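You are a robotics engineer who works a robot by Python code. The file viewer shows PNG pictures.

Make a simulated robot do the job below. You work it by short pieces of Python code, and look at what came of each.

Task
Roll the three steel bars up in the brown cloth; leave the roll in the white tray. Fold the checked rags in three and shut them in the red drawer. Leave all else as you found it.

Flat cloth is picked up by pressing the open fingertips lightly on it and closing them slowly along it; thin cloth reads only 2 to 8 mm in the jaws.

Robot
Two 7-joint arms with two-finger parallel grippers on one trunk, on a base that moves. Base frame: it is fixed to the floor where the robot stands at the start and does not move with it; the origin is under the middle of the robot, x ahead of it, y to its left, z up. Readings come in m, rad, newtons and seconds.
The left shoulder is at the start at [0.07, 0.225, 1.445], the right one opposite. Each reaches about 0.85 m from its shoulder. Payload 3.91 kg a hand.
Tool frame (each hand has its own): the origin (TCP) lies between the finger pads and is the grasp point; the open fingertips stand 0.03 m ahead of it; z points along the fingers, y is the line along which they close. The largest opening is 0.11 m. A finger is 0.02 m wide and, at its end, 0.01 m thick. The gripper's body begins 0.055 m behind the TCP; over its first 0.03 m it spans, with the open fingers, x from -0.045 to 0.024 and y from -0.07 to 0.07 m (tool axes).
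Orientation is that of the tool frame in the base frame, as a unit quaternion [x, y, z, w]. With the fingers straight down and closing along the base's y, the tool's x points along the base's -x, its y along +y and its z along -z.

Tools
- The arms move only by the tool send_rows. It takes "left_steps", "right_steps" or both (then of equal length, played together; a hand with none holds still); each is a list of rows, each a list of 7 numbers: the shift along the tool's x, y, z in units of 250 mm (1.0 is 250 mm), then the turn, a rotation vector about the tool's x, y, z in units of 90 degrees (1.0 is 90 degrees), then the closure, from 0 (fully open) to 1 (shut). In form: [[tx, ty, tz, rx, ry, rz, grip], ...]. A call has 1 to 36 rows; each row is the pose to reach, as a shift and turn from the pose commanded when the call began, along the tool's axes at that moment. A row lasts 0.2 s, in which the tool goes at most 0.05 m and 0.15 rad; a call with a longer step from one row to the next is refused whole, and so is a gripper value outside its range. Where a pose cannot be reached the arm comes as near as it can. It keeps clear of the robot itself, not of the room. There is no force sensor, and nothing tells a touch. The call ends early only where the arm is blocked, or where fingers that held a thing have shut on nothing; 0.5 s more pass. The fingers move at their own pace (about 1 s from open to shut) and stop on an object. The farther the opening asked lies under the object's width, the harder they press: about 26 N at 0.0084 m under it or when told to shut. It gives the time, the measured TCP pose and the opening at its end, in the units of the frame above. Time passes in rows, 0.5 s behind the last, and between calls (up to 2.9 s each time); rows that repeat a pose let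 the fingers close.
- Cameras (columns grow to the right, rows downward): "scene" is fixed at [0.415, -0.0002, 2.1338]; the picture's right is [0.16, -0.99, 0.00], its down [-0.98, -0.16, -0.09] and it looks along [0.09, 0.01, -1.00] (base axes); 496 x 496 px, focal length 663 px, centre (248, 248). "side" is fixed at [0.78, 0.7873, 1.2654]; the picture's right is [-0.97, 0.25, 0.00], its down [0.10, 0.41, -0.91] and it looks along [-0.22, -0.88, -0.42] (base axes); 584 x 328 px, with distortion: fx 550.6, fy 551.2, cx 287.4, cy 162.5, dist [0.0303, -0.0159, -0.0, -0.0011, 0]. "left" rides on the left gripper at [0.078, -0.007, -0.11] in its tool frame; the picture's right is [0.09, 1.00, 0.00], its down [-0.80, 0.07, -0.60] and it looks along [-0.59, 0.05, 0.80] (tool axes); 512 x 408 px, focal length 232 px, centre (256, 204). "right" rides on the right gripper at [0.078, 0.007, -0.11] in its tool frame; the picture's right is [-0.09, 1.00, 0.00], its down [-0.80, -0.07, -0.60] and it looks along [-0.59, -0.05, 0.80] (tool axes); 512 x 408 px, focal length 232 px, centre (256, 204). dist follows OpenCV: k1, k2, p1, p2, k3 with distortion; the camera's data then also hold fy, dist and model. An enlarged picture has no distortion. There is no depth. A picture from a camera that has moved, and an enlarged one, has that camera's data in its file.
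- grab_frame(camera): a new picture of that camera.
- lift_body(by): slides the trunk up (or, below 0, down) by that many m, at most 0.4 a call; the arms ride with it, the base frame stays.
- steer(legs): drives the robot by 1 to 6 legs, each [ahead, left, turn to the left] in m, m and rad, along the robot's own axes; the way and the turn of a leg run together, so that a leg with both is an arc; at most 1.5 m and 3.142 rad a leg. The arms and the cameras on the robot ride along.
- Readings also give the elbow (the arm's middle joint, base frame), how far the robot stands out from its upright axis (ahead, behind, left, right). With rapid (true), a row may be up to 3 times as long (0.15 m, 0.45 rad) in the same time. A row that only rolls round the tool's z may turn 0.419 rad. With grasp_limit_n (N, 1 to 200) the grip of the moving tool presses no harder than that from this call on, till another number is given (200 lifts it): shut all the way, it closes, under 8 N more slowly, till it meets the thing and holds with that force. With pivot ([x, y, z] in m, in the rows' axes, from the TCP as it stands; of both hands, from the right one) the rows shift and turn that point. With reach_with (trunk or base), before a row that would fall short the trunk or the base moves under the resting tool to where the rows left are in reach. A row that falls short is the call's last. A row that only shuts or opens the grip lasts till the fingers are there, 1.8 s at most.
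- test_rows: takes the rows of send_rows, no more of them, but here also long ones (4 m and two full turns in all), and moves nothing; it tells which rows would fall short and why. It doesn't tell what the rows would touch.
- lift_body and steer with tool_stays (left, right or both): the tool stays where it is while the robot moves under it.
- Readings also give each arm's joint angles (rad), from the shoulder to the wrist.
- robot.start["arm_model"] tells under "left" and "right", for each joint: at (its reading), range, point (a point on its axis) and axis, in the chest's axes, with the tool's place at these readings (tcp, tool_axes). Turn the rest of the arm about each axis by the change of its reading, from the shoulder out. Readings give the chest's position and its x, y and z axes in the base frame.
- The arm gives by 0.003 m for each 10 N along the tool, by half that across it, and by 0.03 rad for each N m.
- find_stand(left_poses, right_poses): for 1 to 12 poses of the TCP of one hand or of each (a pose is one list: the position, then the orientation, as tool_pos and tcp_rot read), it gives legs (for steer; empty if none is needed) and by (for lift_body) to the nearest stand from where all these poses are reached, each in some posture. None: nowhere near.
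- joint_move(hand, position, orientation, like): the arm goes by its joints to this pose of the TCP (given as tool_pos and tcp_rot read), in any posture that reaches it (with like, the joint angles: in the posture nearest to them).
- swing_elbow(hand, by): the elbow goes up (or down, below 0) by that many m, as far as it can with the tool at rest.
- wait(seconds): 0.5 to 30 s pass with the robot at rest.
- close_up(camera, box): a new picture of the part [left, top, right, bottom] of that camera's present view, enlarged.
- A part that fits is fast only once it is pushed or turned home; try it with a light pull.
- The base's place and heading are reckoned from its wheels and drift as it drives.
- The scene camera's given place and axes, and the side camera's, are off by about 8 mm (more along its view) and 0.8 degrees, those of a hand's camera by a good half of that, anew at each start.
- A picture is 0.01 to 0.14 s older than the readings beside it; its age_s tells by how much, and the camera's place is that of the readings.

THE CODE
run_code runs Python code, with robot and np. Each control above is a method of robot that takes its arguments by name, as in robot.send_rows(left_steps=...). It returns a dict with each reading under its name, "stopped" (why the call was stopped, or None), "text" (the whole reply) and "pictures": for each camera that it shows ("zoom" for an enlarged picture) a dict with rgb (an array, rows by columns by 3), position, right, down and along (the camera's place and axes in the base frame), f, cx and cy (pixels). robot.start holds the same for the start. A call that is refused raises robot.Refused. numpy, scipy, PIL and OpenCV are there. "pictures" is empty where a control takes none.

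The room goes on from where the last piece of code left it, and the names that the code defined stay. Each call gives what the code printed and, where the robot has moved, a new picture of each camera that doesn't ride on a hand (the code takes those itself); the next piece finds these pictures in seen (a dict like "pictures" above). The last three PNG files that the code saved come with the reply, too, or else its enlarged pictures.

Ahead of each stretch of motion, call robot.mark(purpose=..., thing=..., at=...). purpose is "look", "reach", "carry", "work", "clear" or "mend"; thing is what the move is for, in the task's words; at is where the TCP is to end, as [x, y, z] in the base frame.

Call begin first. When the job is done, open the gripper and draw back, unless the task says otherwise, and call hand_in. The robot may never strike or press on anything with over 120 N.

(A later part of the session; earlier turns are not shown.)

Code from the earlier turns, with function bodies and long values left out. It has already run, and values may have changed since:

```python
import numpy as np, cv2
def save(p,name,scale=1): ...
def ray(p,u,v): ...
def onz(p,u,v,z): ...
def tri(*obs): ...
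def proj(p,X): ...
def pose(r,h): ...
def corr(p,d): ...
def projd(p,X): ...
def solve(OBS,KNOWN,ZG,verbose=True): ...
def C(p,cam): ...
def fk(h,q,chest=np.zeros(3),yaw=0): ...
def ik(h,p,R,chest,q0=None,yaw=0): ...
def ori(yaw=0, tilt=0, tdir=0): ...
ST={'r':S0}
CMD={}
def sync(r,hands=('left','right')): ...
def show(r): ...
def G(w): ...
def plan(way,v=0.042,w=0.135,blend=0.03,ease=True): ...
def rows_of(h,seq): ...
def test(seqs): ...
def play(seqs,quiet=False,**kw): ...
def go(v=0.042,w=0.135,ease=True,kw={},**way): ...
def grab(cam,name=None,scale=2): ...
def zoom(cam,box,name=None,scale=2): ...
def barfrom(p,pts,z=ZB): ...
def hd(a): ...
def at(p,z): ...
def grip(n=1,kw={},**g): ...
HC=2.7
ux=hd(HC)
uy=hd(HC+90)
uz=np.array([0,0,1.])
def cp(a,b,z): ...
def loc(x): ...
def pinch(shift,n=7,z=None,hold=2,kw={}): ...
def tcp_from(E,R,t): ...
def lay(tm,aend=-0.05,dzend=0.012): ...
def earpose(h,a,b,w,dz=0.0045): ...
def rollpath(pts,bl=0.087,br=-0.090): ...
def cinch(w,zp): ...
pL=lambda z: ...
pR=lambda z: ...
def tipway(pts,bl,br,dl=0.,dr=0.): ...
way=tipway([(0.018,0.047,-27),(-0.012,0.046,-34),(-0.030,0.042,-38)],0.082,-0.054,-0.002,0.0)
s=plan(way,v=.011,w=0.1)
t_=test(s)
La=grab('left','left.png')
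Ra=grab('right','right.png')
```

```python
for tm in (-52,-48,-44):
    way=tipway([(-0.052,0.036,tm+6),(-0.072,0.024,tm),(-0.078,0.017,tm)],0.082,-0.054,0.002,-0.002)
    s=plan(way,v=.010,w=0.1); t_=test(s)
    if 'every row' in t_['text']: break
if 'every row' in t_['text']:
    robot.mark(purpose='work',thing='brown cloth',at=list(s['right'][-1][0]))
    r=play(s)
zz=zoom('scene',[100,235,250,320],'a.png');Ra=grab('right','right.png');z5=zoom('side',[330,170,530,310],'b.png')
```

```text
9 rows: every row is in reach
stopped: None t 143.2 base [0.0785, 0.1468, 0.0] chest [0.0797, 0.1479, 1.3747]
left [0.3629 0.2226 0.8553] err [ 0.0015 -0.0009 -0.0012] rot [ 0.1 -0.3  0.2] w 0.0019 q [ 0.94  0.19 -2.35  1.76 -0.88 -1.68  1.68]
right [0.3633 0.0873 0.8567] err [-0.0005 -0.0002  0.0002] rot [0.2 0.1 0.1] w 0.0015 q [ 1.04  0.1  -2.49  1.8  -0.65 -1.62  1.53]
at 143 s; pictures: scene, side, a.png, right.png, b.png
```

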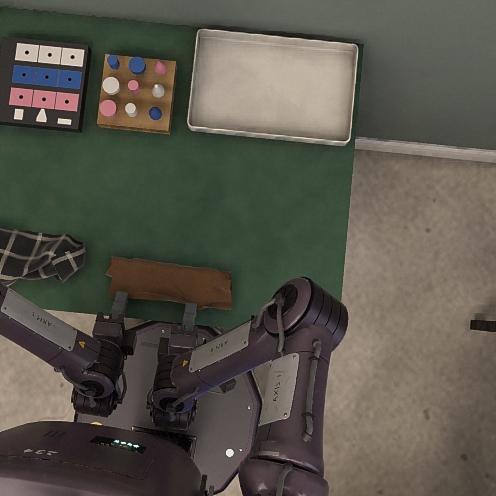

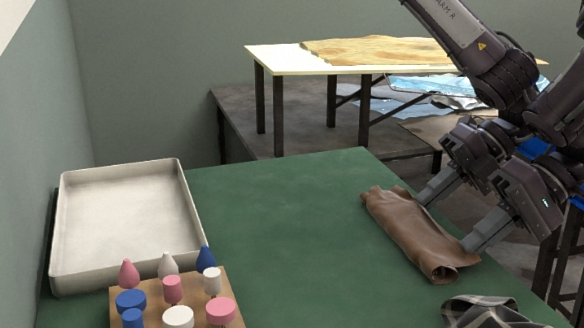

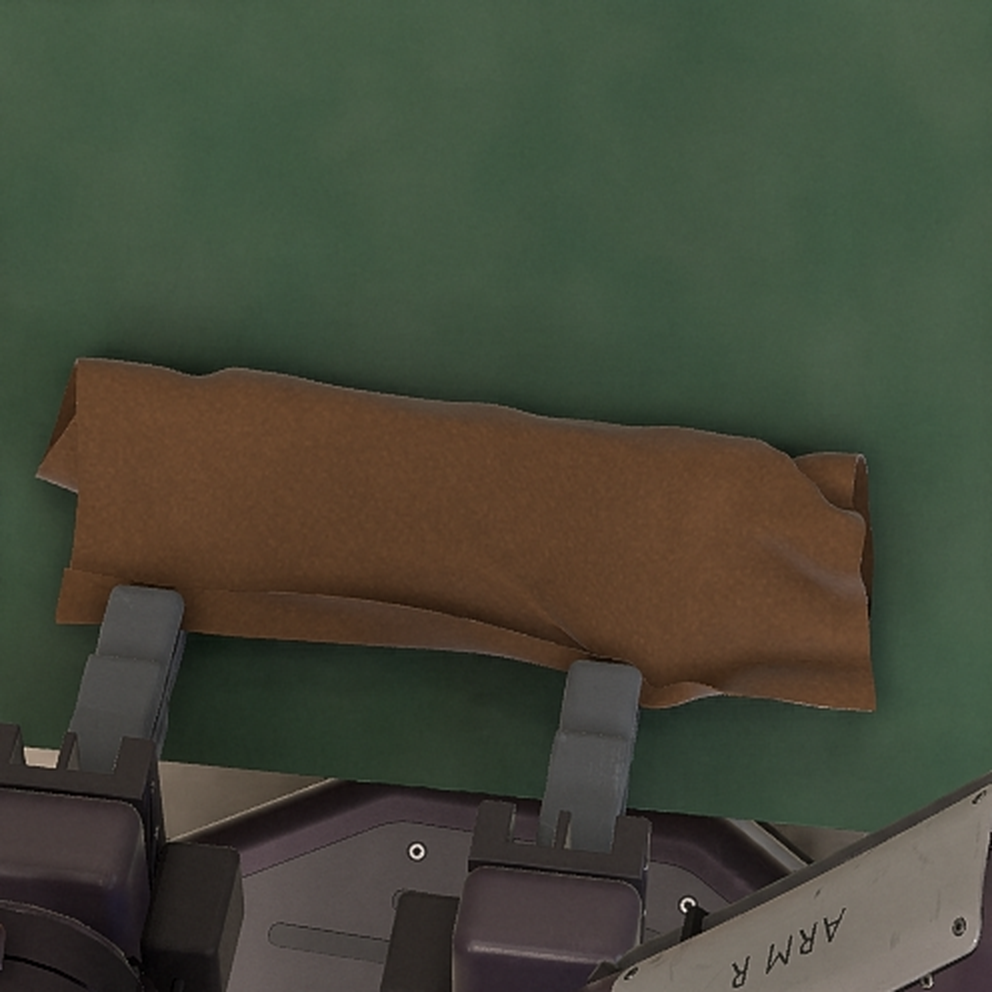

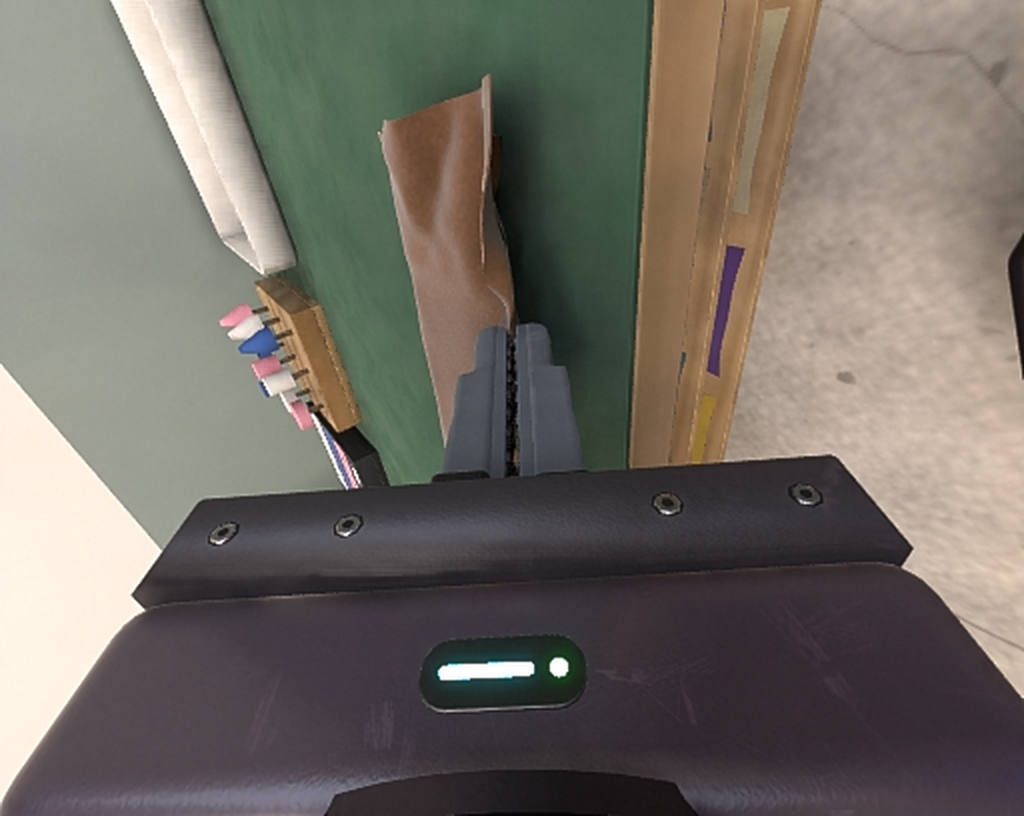

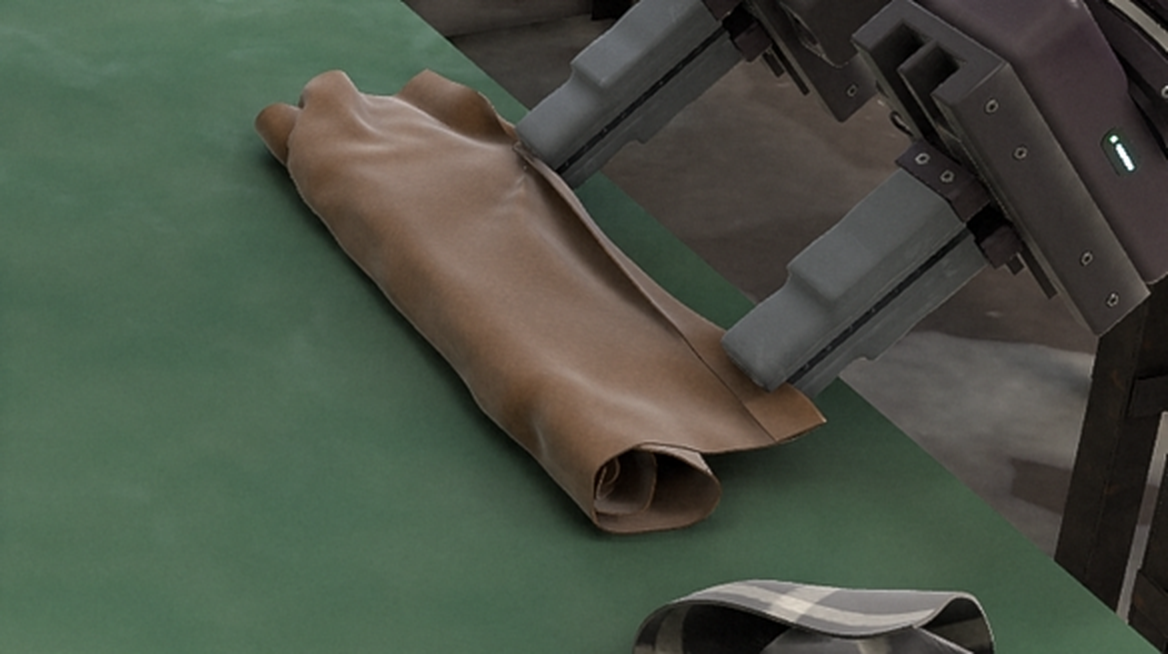

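```python
print('shelf foot',onz(Ra,825/2,2/2,0),onz(Ra,725/2,455/2,0), 'cam',Ra['position'])
robot.mark(purpose='reach',thing='roll',at=list(cp(-0.035,-0.10,0.895)))
pre={}; way={}
for h in ('left','right'):
    p0,R0_=CMD[h]; up=ux*np.cos(np.radians(52))+uz*np.sin(np.radians(52))
    pre[h]=[(p0+up*0.001,R0_,G(0.014)),(p0+up*0.002,R0_,G(0.015)),(p0+up*0.002,R0_,G(0.015))]
r=play(pre,quiet=True); print(r['left_gripper_width'],r['right_gripper_width'])
for h,b,yw in (('left',0.094,-90),('right',-0.10,90)):
    p0,R0_=CMD[h]
    way[h]=[(p0-R0_.apply([0,0,0.02]),None,None),(p0-R0_.apply([0,0,0.028])+uz*0.02,ori(yw+HC,-40,HC),G(0.02)),(cp(-0.035,b,0.897),ori(yw+HC,0,HC),G(0.062))]
s=plan(way,v=[.012,.02,.03],w=0.13); t_=test(s)
if 'every row' in t_['text']: r=play(s)
La=grab('left','left.png');Ra=grab('right','right.png');z5=zoom('side',[330,170,530,310],'b.png')
```

```text
shelf foot [ 0.6977 -0.0049  0.    ] [ 0.6435  0.881  -0.    ] cam [0.2766 0.0035 0.9202]
0.0138 0.0136
11 rows: every row is in reach
stopped: None t 148.5 base [0.0785, 0.1468, 0.0] chest [0.0809, 0.1476, 1.3746]
left [0.4264 0.2385 0.8958] err [ 0.001  -0.     -0.0012] rot [ 0.1 -0.2 -0.1] w 0.0629 q [ 1.09  0.54 -1.75  1.78 -1.22 -0.49  1.24]
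right [0.434  0.0441 0.8968] err [-0.0005 -0.0007 -0.0002] rot [ 0.2  0.  -0.1] w 0.0626 q [ 1.16  0.57 -1.83  1.79 -1.16 -0.44  1.13]
at 148 s; pictures: scene, side, left.png, right.png, b.png
```

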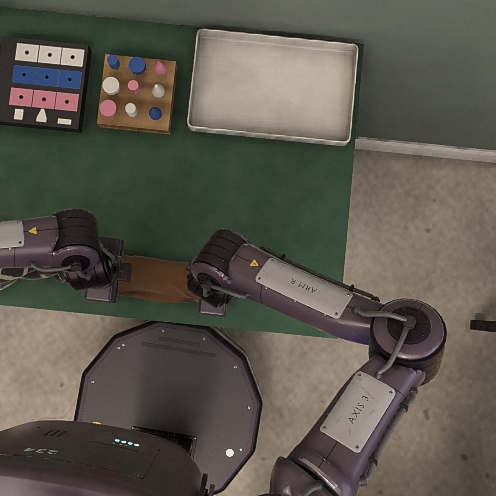

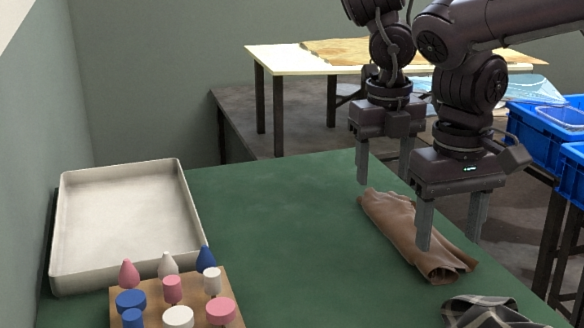

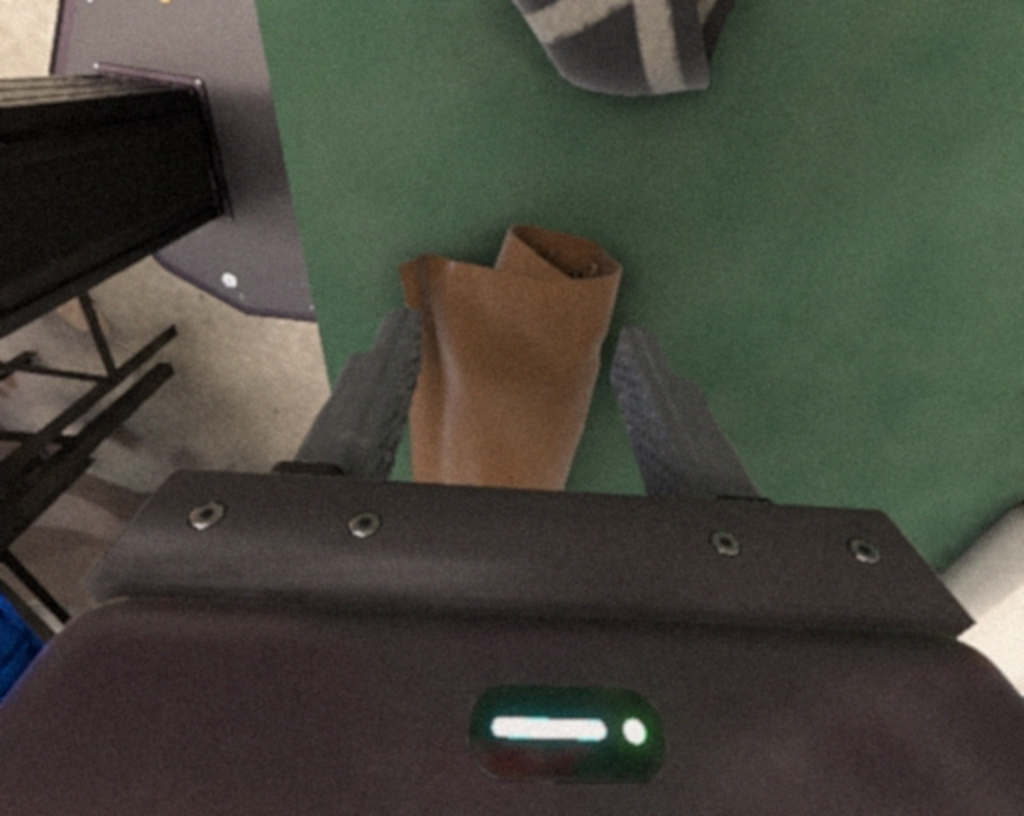

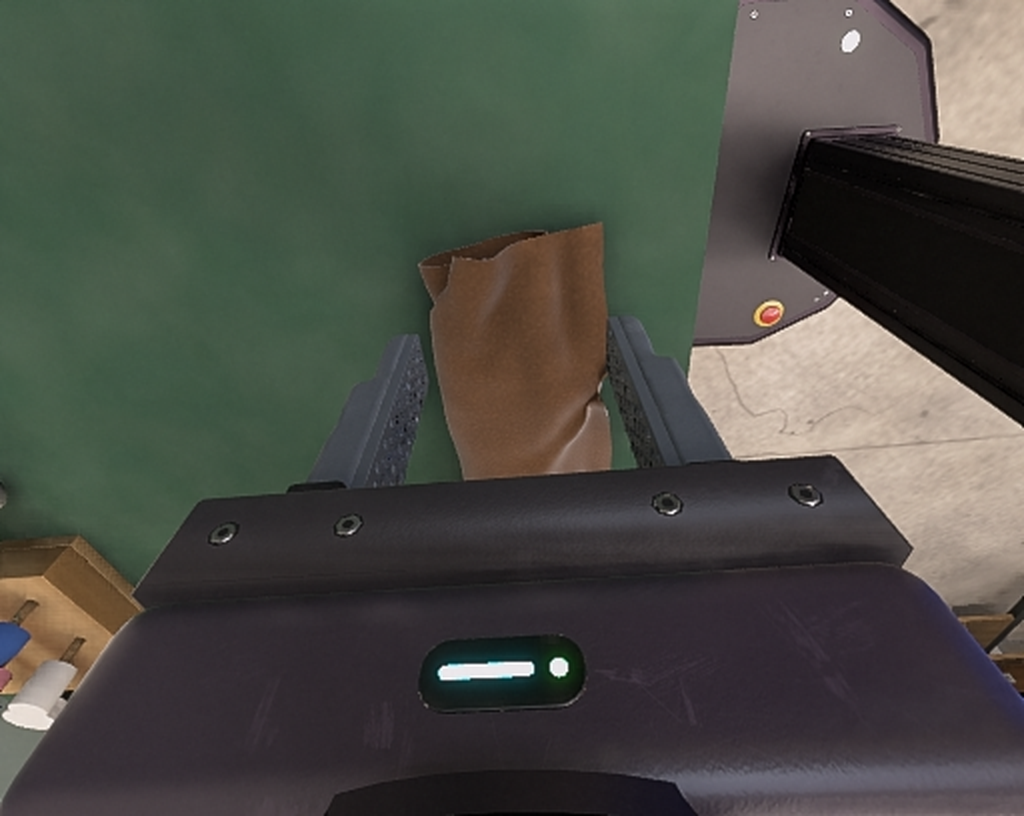

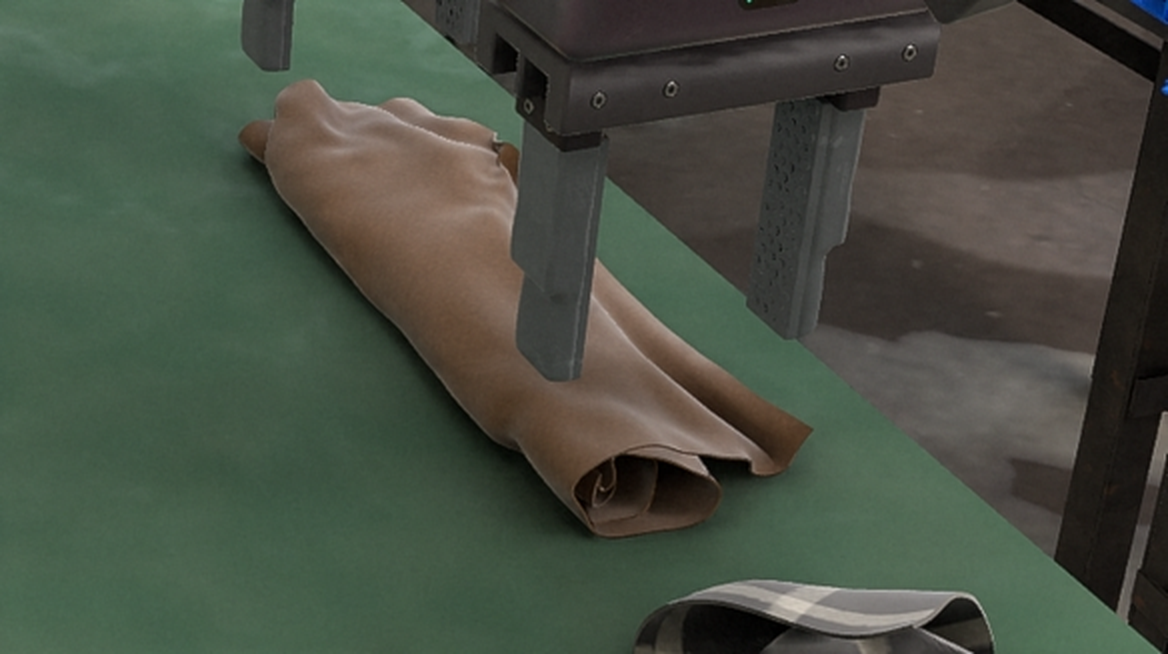

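```python
for nm,p,pts in [('L',La,[(400,267,.832),(428,255,.822),(513,226,.83),(622,268,.832),(570,279,.845),(603,350,.83),(570,480,.83),(412,470,.825)]),('R',Ra,[(418,265,.828),(453,257,.848),(603,222,.822),(545,232,.828),(430,315,.838),(445,400,.835),(462,470,.83),(606,370,.825),(612,460,.825)])]:
    for u,v,z in pts: print(nm,(u,v),loc(onz(p,u/2,v/2,z)))
print(loc(tri((La,513/2,226/2),(z5,720/2,495/2))[0]),loc(tri((La,622/2,268/2),(z5,575/2,490/2))[0]), 'bump',loc(onz(z5,500/2,440/2,0.826)))
TRC=np.array([0.835,0.001,0]); 
for bx,by,cz in [(0.2,0.03,1.375),(0.22,0.02,1.375),(0.2,0.03,1.33)]:
  for ti in (0,-25):
    for h,yw,dy in (('left',-90,0.085),('right',90,-0.09)):
        R=ori(yw+4,ti,4); p=tcp_from([0.83,dy,0.835],R,[0,0,.03])
        q,e_,er=ik(h,p,R,np.array([bx,by,cz]),ST['r'][h+'_joint angles']); print(bx,cz,ti,h,q.round(2),round(e_,3),round(er,2))
```

```text
L (400, 267) [-0.0788  0.1034  0.832 ]
L (428, 255) [-0.07    0.1053  0.822 ]
L (513, 226) [-0.0388  0.1209  0.83  ]
L (622, 268) [0.0022 0.1101 0.832 ]
L (570, 279) [-0.0182  0.1092  0.845 ]
L (603, 350) [0.0028 0.0746 0.83  ]
L (570, 480) [ 0.0014 -0.0019  0.83  ]
L (412, 470) [-0.0801 -0.0066  0.825 ]
R (418, 265) [-0.0005 -0.1201  0.828 ]
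R (453, 257) [-0.0178 -0.1284  0.848 ]
R (603, 222) [-0.0731 -0.1277  0.822 ]
R (545, 232) [-0.0506 -0.1279  0.828 ]
R (430, 315) [-0.0032 -0.1033  0.838 ]
R (445, 400) [-0.0009 -0.0599  0.835 ]
R (462, 470) [-0.0004 -0.0107  0.83  ]
R (606, 370) [-0.0754 -0.0625  0.825 ]
R (612, 460) [-0.08   -0.0053  0.825 ]
[-0.0389  0.1215  0.8322] [0.001  0.1116 0.8358] bump [0.0013 0.0726 0.826 ]
0.2 1.375 0 left [ 1.17 -0.25 -2.52  0.21 -0.73  0.58  1.04] 0.007 0.13
0.2 1.375 0 right [ 1.18 -0.16 -2.52  0.22 -0.76  0.63  0.81] 0.004 0.08
0.2 1.375 -25 left [ 1.17  0.08 -1.92  0.8  -0.73 -0.36  0.79] 0.0 0.0
0.2 1.375 -25 right [ 1.22  0.29 -1.99  0.98 -0.62 -0.29  0.64] 0.0 0.0
0.22 1.375 0 left [ 1.18 -0.24 -2.52  0.23 -0.81  0.61  1.01] 0.003 0.06
0.22 1.375 0 right [ 1.19 -0.18 -2.52  0.23 -0.83  0.65  0.8 ] 0.001 0.02
0.22 1.375 -25 left [ 1.18  0.16 -1.91  0.95 -0.73 -0.43  0.83] 0.0 0.0
0.22 1.375 -25 right [ 1.22  0.32 -1.98  1.08 -0.63 -0.35  0.67] 0.0 0.0
0.2 1.33 0 left [ 1.27 -0.26 -2.52  0.25 -0.86  0.66  1.01] 0.003 0.07
0.2 1.33 0 right [ 1.28 -0.16 -2.52  0.26 -0.9   0.71  0.76] 0.0 0.01
0.2 1.33 -25 left [ 1.25  0.16 -1.85  0.97 -0.83 -0.41  0.84] 0.0 0.0
0.2 1.33 -25 right [ 1.29  0.37 -1.93  1.13 -0.72 -0.33  0.66] 0.0 0.0
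at 148 s; pictures: none, as the robot has not moved
```

```python
robot.mark(purpose='reach',thing='roll',at=list(cp(-0.023,-0.093,0.8505)))
way={'left':[(cp(-0.020,0.095,0.880),None,G(0.056)),(cp(-0.020,0.095,0.860),None,None),(cp(-0.020,0.095,0.8507),None,None)],
     'right':[(cp(-0.024,-0.097,0.880),None,G(0.064)),(cp(-0.024,-0.097,0.860),None,None),(cp(-0.024,-0.097,0.8507),None,None)]}
r=go(v=[.014,.014,.007],**way)
r=pinch({'right':ux*0.001+uy*0.006,'left':-ux*0.001-uy*0.003},n=9,z=0.8505)
La=grab('left','left.png');Ra=grab('right','right.png');z5=zoom('side',[330,170,530,310],'b.png')
```

```text
stopped: None t 150.2 base [0.0785, 0.1468, 0.0] chest [0.0803, 0.1478, 1.3746]
left [0.441  0.2403 0.8515] err [0.0007 0.     0.0008] rot [ 0.2  0.  -0.1] w 0.0568 q [ 1.03  0.5  -1.78  1.62 -1.1  -0.49  1.1 ]
right [0.4448 0.0476 0.8513] err [-0.0006 -0.0007  0.0006] rot [ 0.2  0.1 -0.1] w 0.0626 q [ 1.11  0.5  -1.88  1.63 -1.04 -0.43  1.03]
stopped: None t 158.8 base [0.0785, 0.1468, 0.0] chest [0.0784, 0.1472, 1.3745]
left [0.4402 0.2367 0.8538] err [ 0.0007 -0.0005  0.0033] rot [0.2 0.  0.2] w 0.006 q [ 1.03  0.49 -1.78  1.61 -1.11 -0.49  1.11]
right [0.4438 0.0527 0.8518] err [-0.0023 -0.0016  0.0013] rot [-0.   0.3  0.1] w 0.0078 q [ 1.1   0.48 -1.87  1.61 -1.06 -0.42  1.03]
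at 159 s; pictures: scene, side, left.png, right.png, b.png
```

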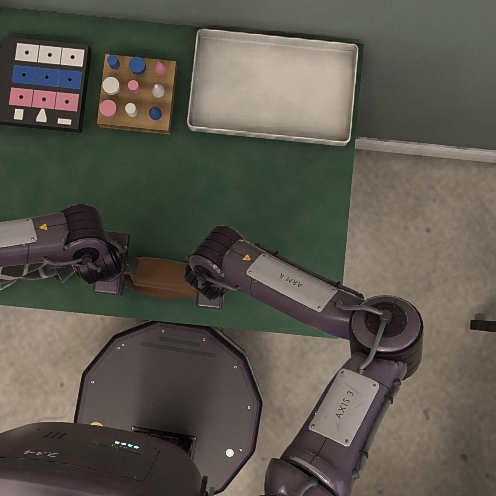

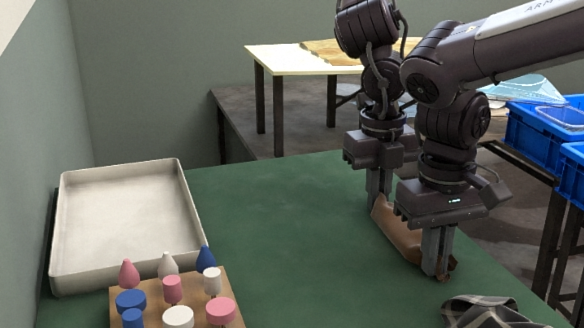

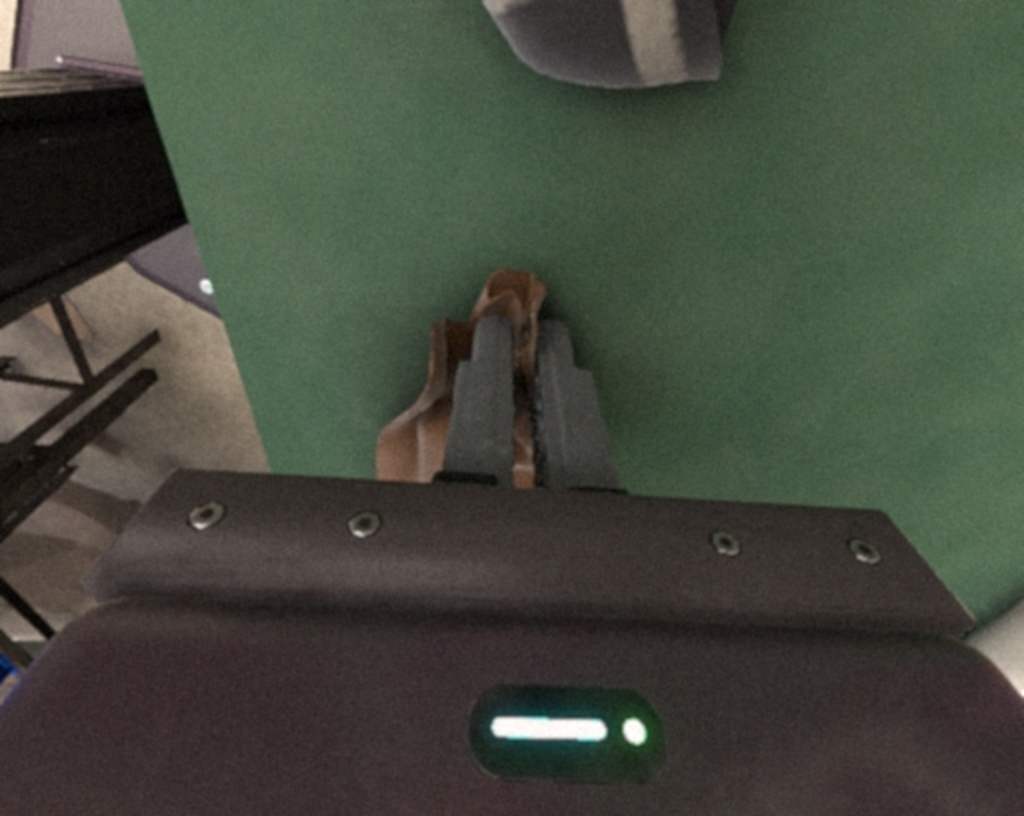

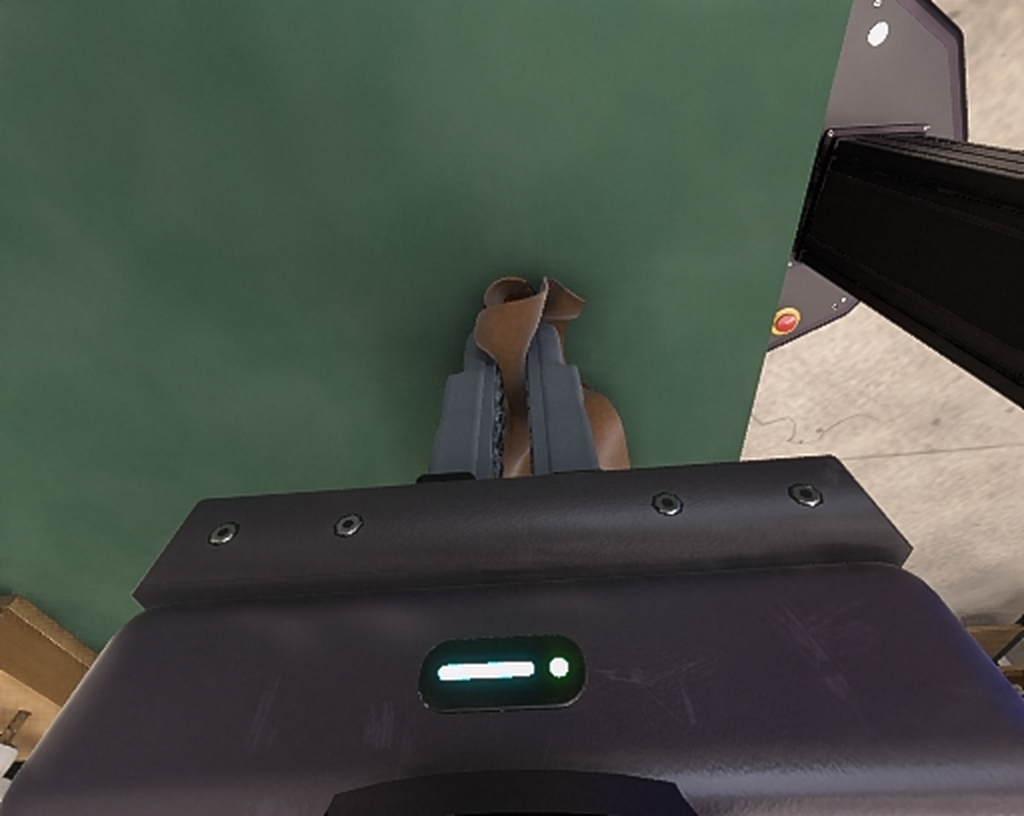

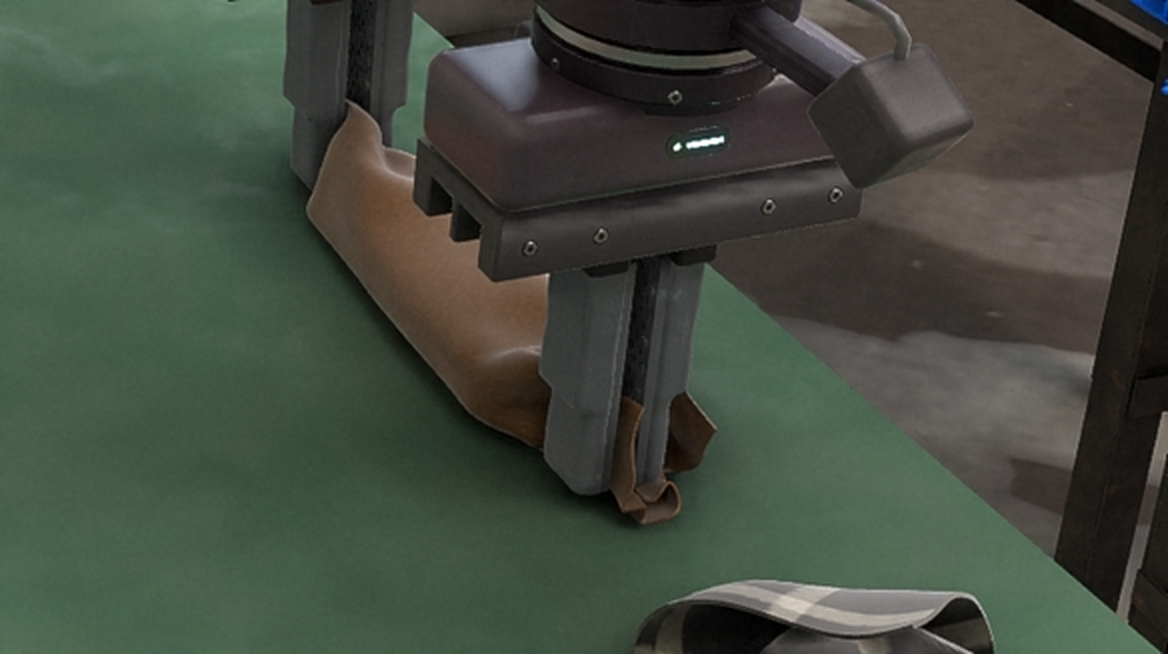

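```python
robot.mark(purpose='carry',thing='roll',at=[0.815,-0.09,0.86])
way={'left':[(cp(-0.021,0.087,0.870),None,None),(cp(-0.018,0.086,0.895),None,None),(cp(0.0,0.086,0.94),None,None)],
     'right':[(cp(-0.023,-0.086,0.870),None,None),(cp(-0.020,-0.084,0.895),None,None),(cp(0.0,-0.084,0.94),None,None)]}
r=go(v=[.006,.009,.015],**way)
La=grab('left','left.png');Ra=grab('right','right.png');z5=zoom('side',[310,130,530,290],'b.png')
```

```text
stopped: None t 161.5 base [0.0785, 0.1468, 0.0] chest [0.0815, 0.1473, 1.3739]
left [0.4618 0.232  0.9395] err [ 0.0011 -0.0002 -0.0005] rot [ 0.2 -0.1  0.3] w 0.0044 q [ 1.26  0.51 -1.78  1.78 -1.27 -0.35  1.31]
right [0.4681 0.0615 0.9396] err [-0.0007 -0.0009 -0.0004] rot [ 0.2  0.3 -0.1] w 0.0019 q [ 1.24  0.51 -1.75  1.76 -1.29 -0.34  1.18]
at 162 s; pictures: scene, side, left.png, right.png, b.png
```

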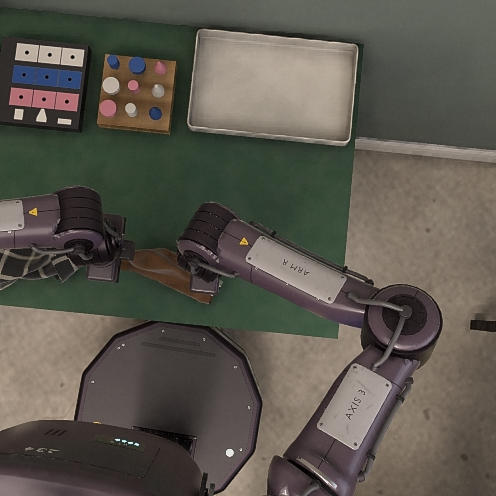

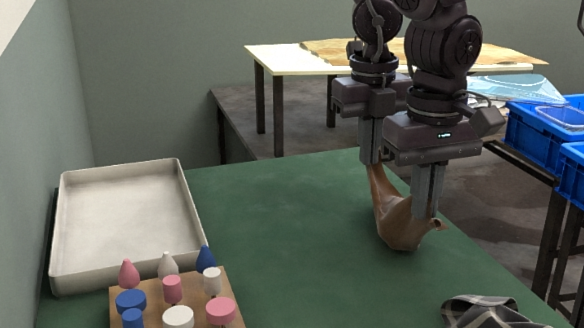

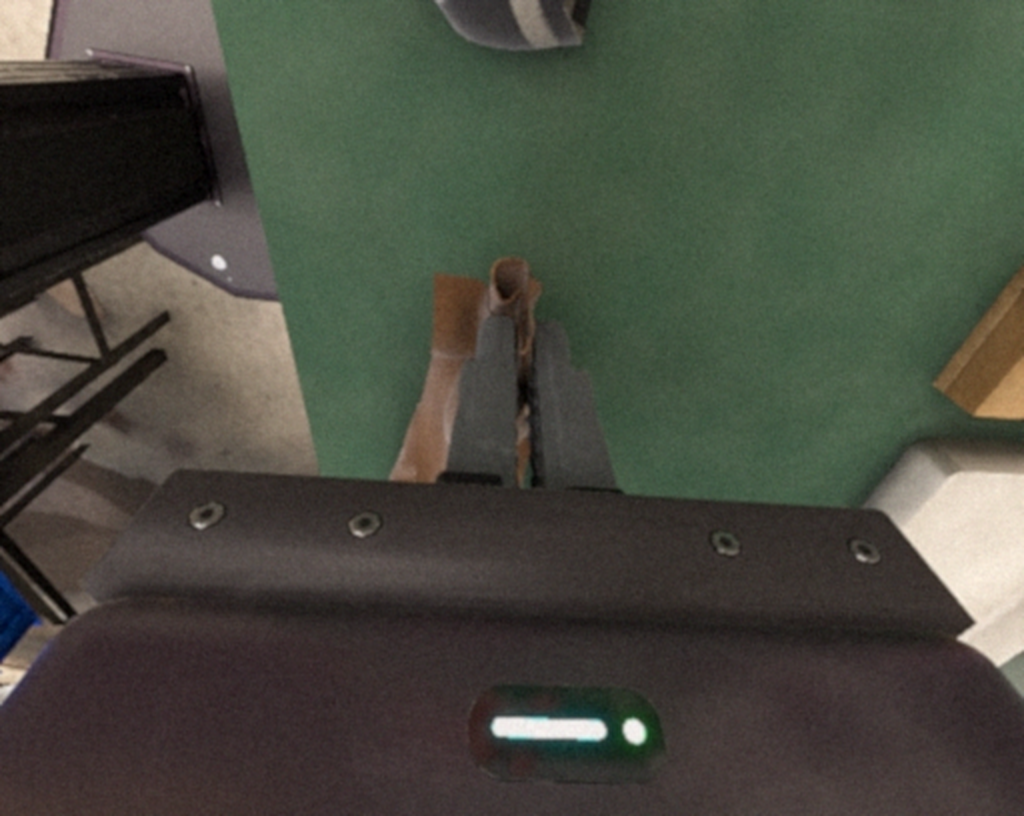

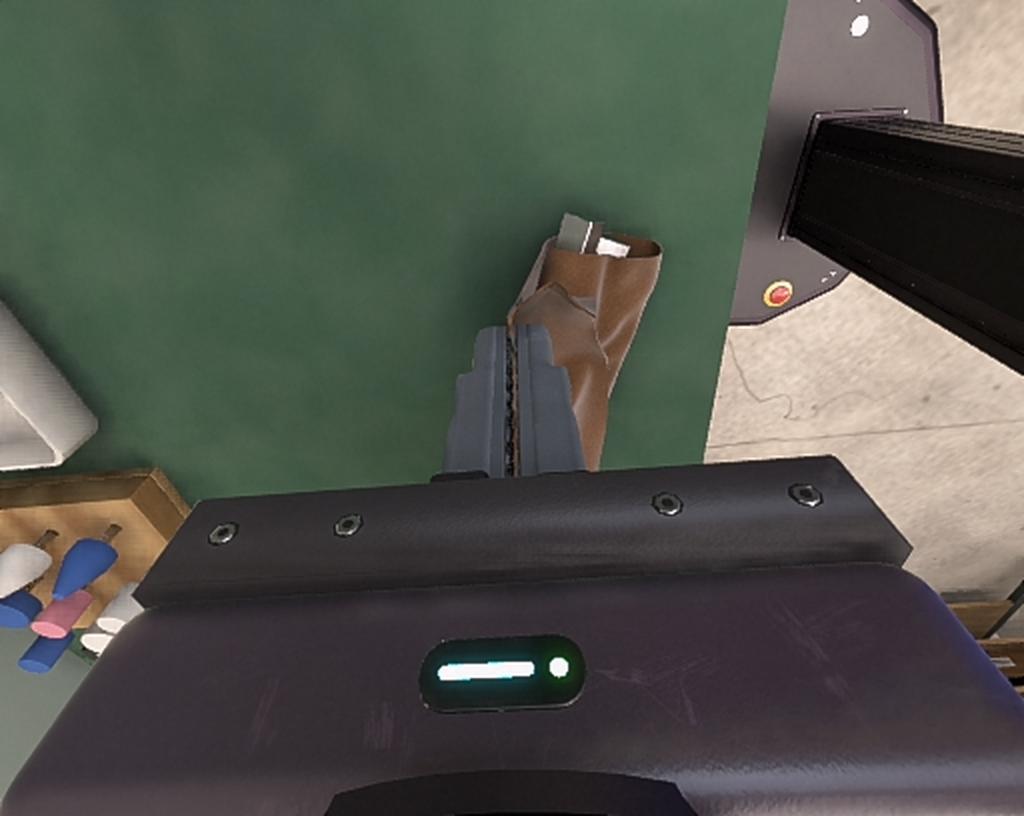

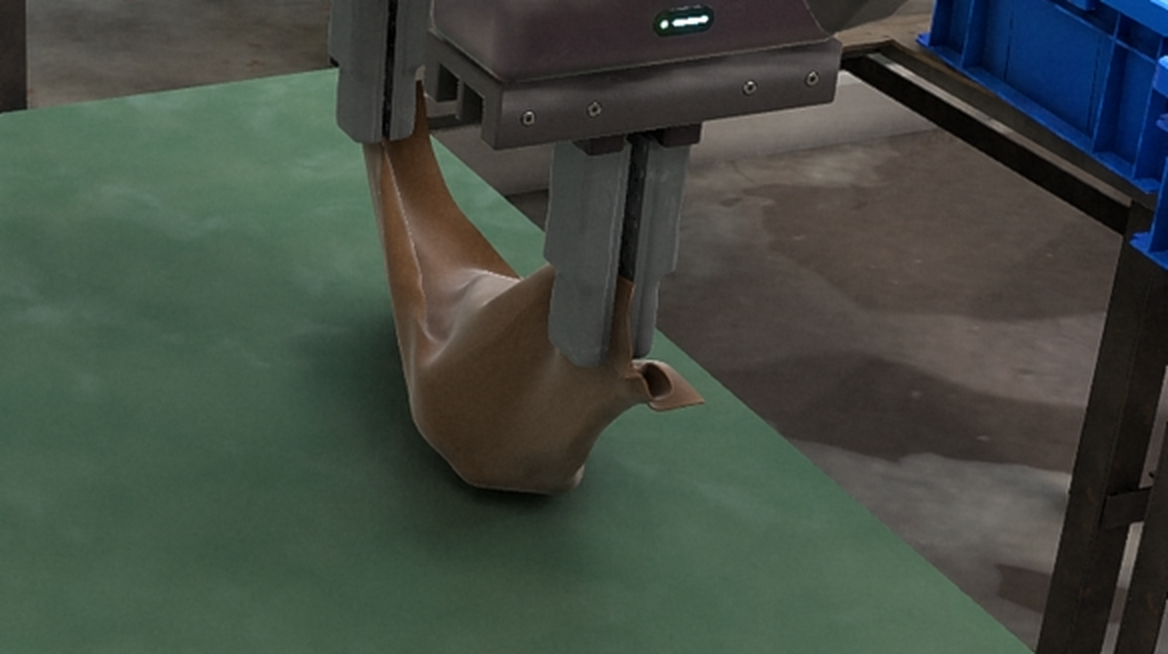

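```python
zb=zoom('right',[235,90,350,240],'right.png');zz=zoom('scene',[100,225,250,330],'a.png');za=zoom('left',[180,115,300,250],'left.png')
for u,v,z in [(565,213,.832),(604,222,.832),(628,247,.828),(660,248,.825),(547,240,.825),(610,380,.83),(598,465,.83)]: print((u,v),loc(onz(Ra,u/2,v/2,z)))
for u,v in [(470,485),(575,485),(415,420)]: print(loc(onz(z5,u/2,v/2,0.823)))
```

```text
(565, 213) [-0.0267 -0.1082  0.832 ]
(604, 222) [-0.0441 -0.1027  0.832 ]
(628, 247) [-0.0564 -0.089   0.828 ]
(660, 248) [-0.0725 -0.086   0.825 ]
(547, 240) [-0.0185 -0.095   0.825 ]
(610, 380) [-0.0498 -0.0154  0.83  ]
(598, 465) [-0.0441  0.0503  0.83  ]
[0.0075 0.0263 0.823 ]
[-0.0274  0.0371  0.823 ]
[ 0.0072 -0.0183  0.823 ]
at 162 s; pictures: right.png, a.png, left.png
```

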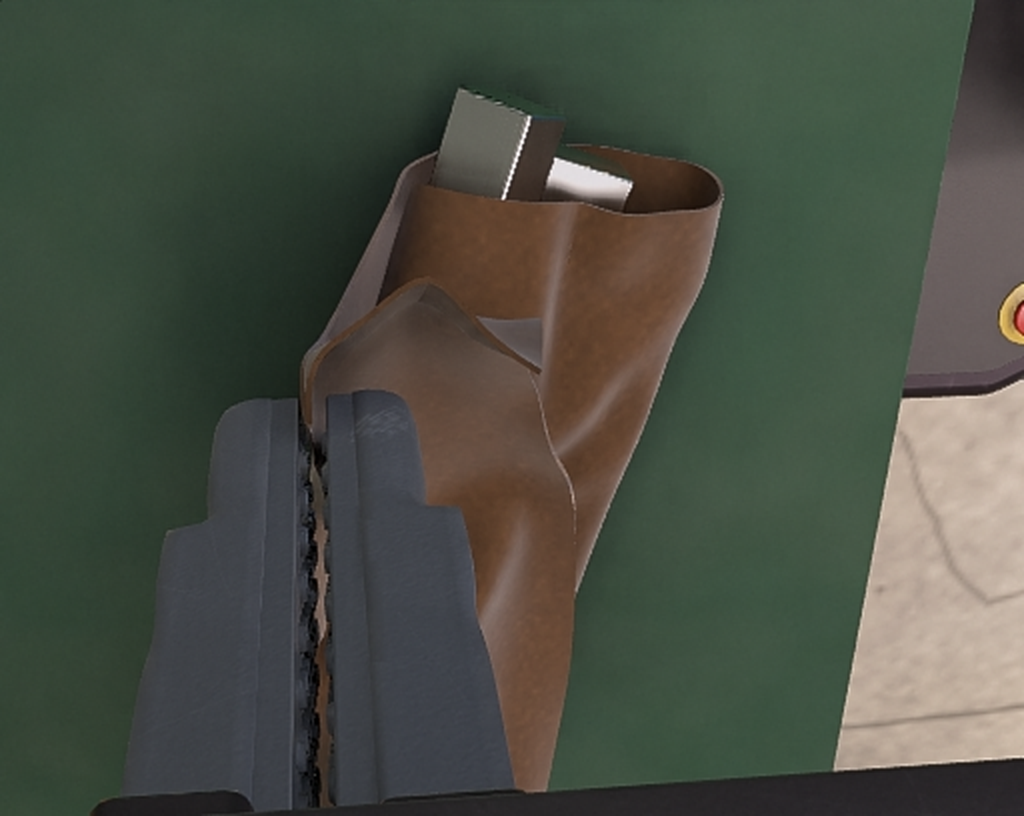

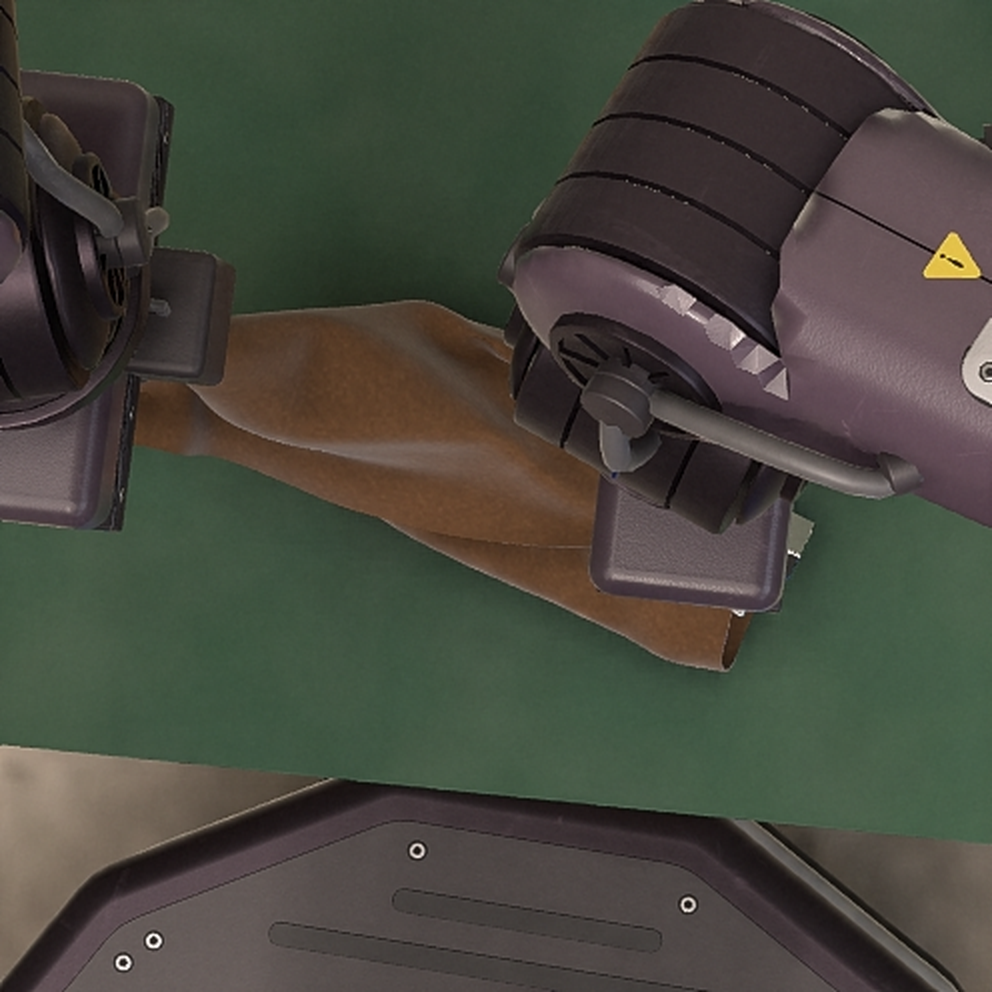

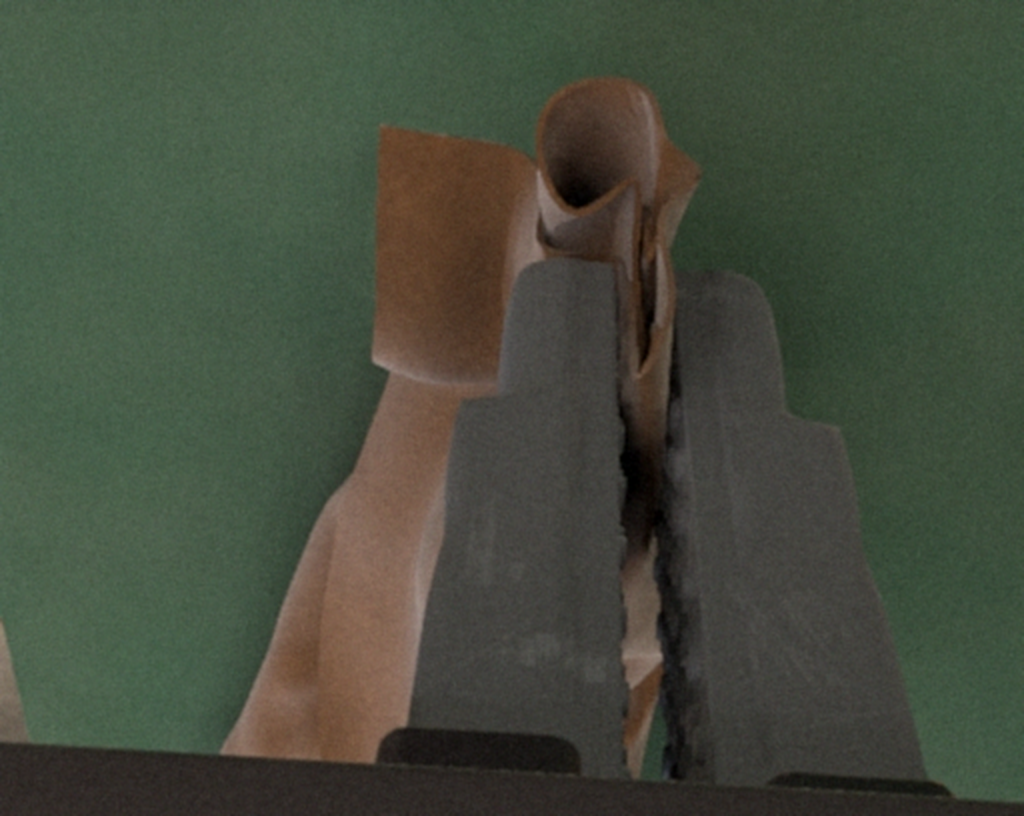

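```python
robot.mark(purpose='mend',thing='roll',at=list(cp(0.006,0.112,0.858)))
way={'left':[(cp(0.004,0.106,0.895),None,None),(cp(0.006,0.112,0.858),None,None)],
     'right':[(cp(0.0,-0.080,0.915),None,None),(cp(0.004,-0.076,0.895),None,None)]}
r=go(v=[.016,.012],**way)
p0,R0_=CMD['left']
s=plan({'left':[(p0+uz*0.002,None,G(0.02)),(p0+uz*0.012+uy*0.004,None,G(0.026)),(p0+uz*0.045+uy*0.006-ux*0.015,None,G(0.028))]},v=[.001,.008,.02])
r=play(s)
La=grab('left','left.png');Ra=grab('right','right.png');z5=zoom('side',[310,170,510,310],'b.png')
```

```text
stopped: None t 164.6 base [0.0785, 0.1468, 0.0] chest [0.081, 0.1478, 1.3735]
left [0.4666 0.2586 0.8581] err [0.0011 0.0001 0.0001] rot [ 0.  -0.2  0.3] w 0.0044 q [ 1.13  0.52 -1.85  1.6  -1.07 -0.4   1.08]
right [0.4716 0.0696 0.8947] err [-0.0008 -0.001  -0.0003] rot [ 0.1  0.2 -0.1] w 0.0019 q [ 1.19  0.45 -1.81  1.63 -1.18 -0.37  1.1 ]
stopped: None t 166.4 base [0.0785, 0.1468, 0.0] chest [0.0812, 0.148, 1.3752]
left [0.4516 0.2644 0.9017] err [ 0.0013  0.0007 -0.0013] rot [-0.   0.2  0.3] w 0.0274 q [ 1.2   0.59 -1.83  1.77 -1.16 -0.4   1.18]
right [0.4718 0.0697 0.8948] err [-0.0006 -0.0009 -0.0002] rot [ 0.1  0.2 -0.1] w 0.0019 q [ 1.18  0.45 -1.81  1.62 -1.18 -0.37  1.1 ]
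at 166 s; pictures: scene, side, left.png, right.png, b.png
```

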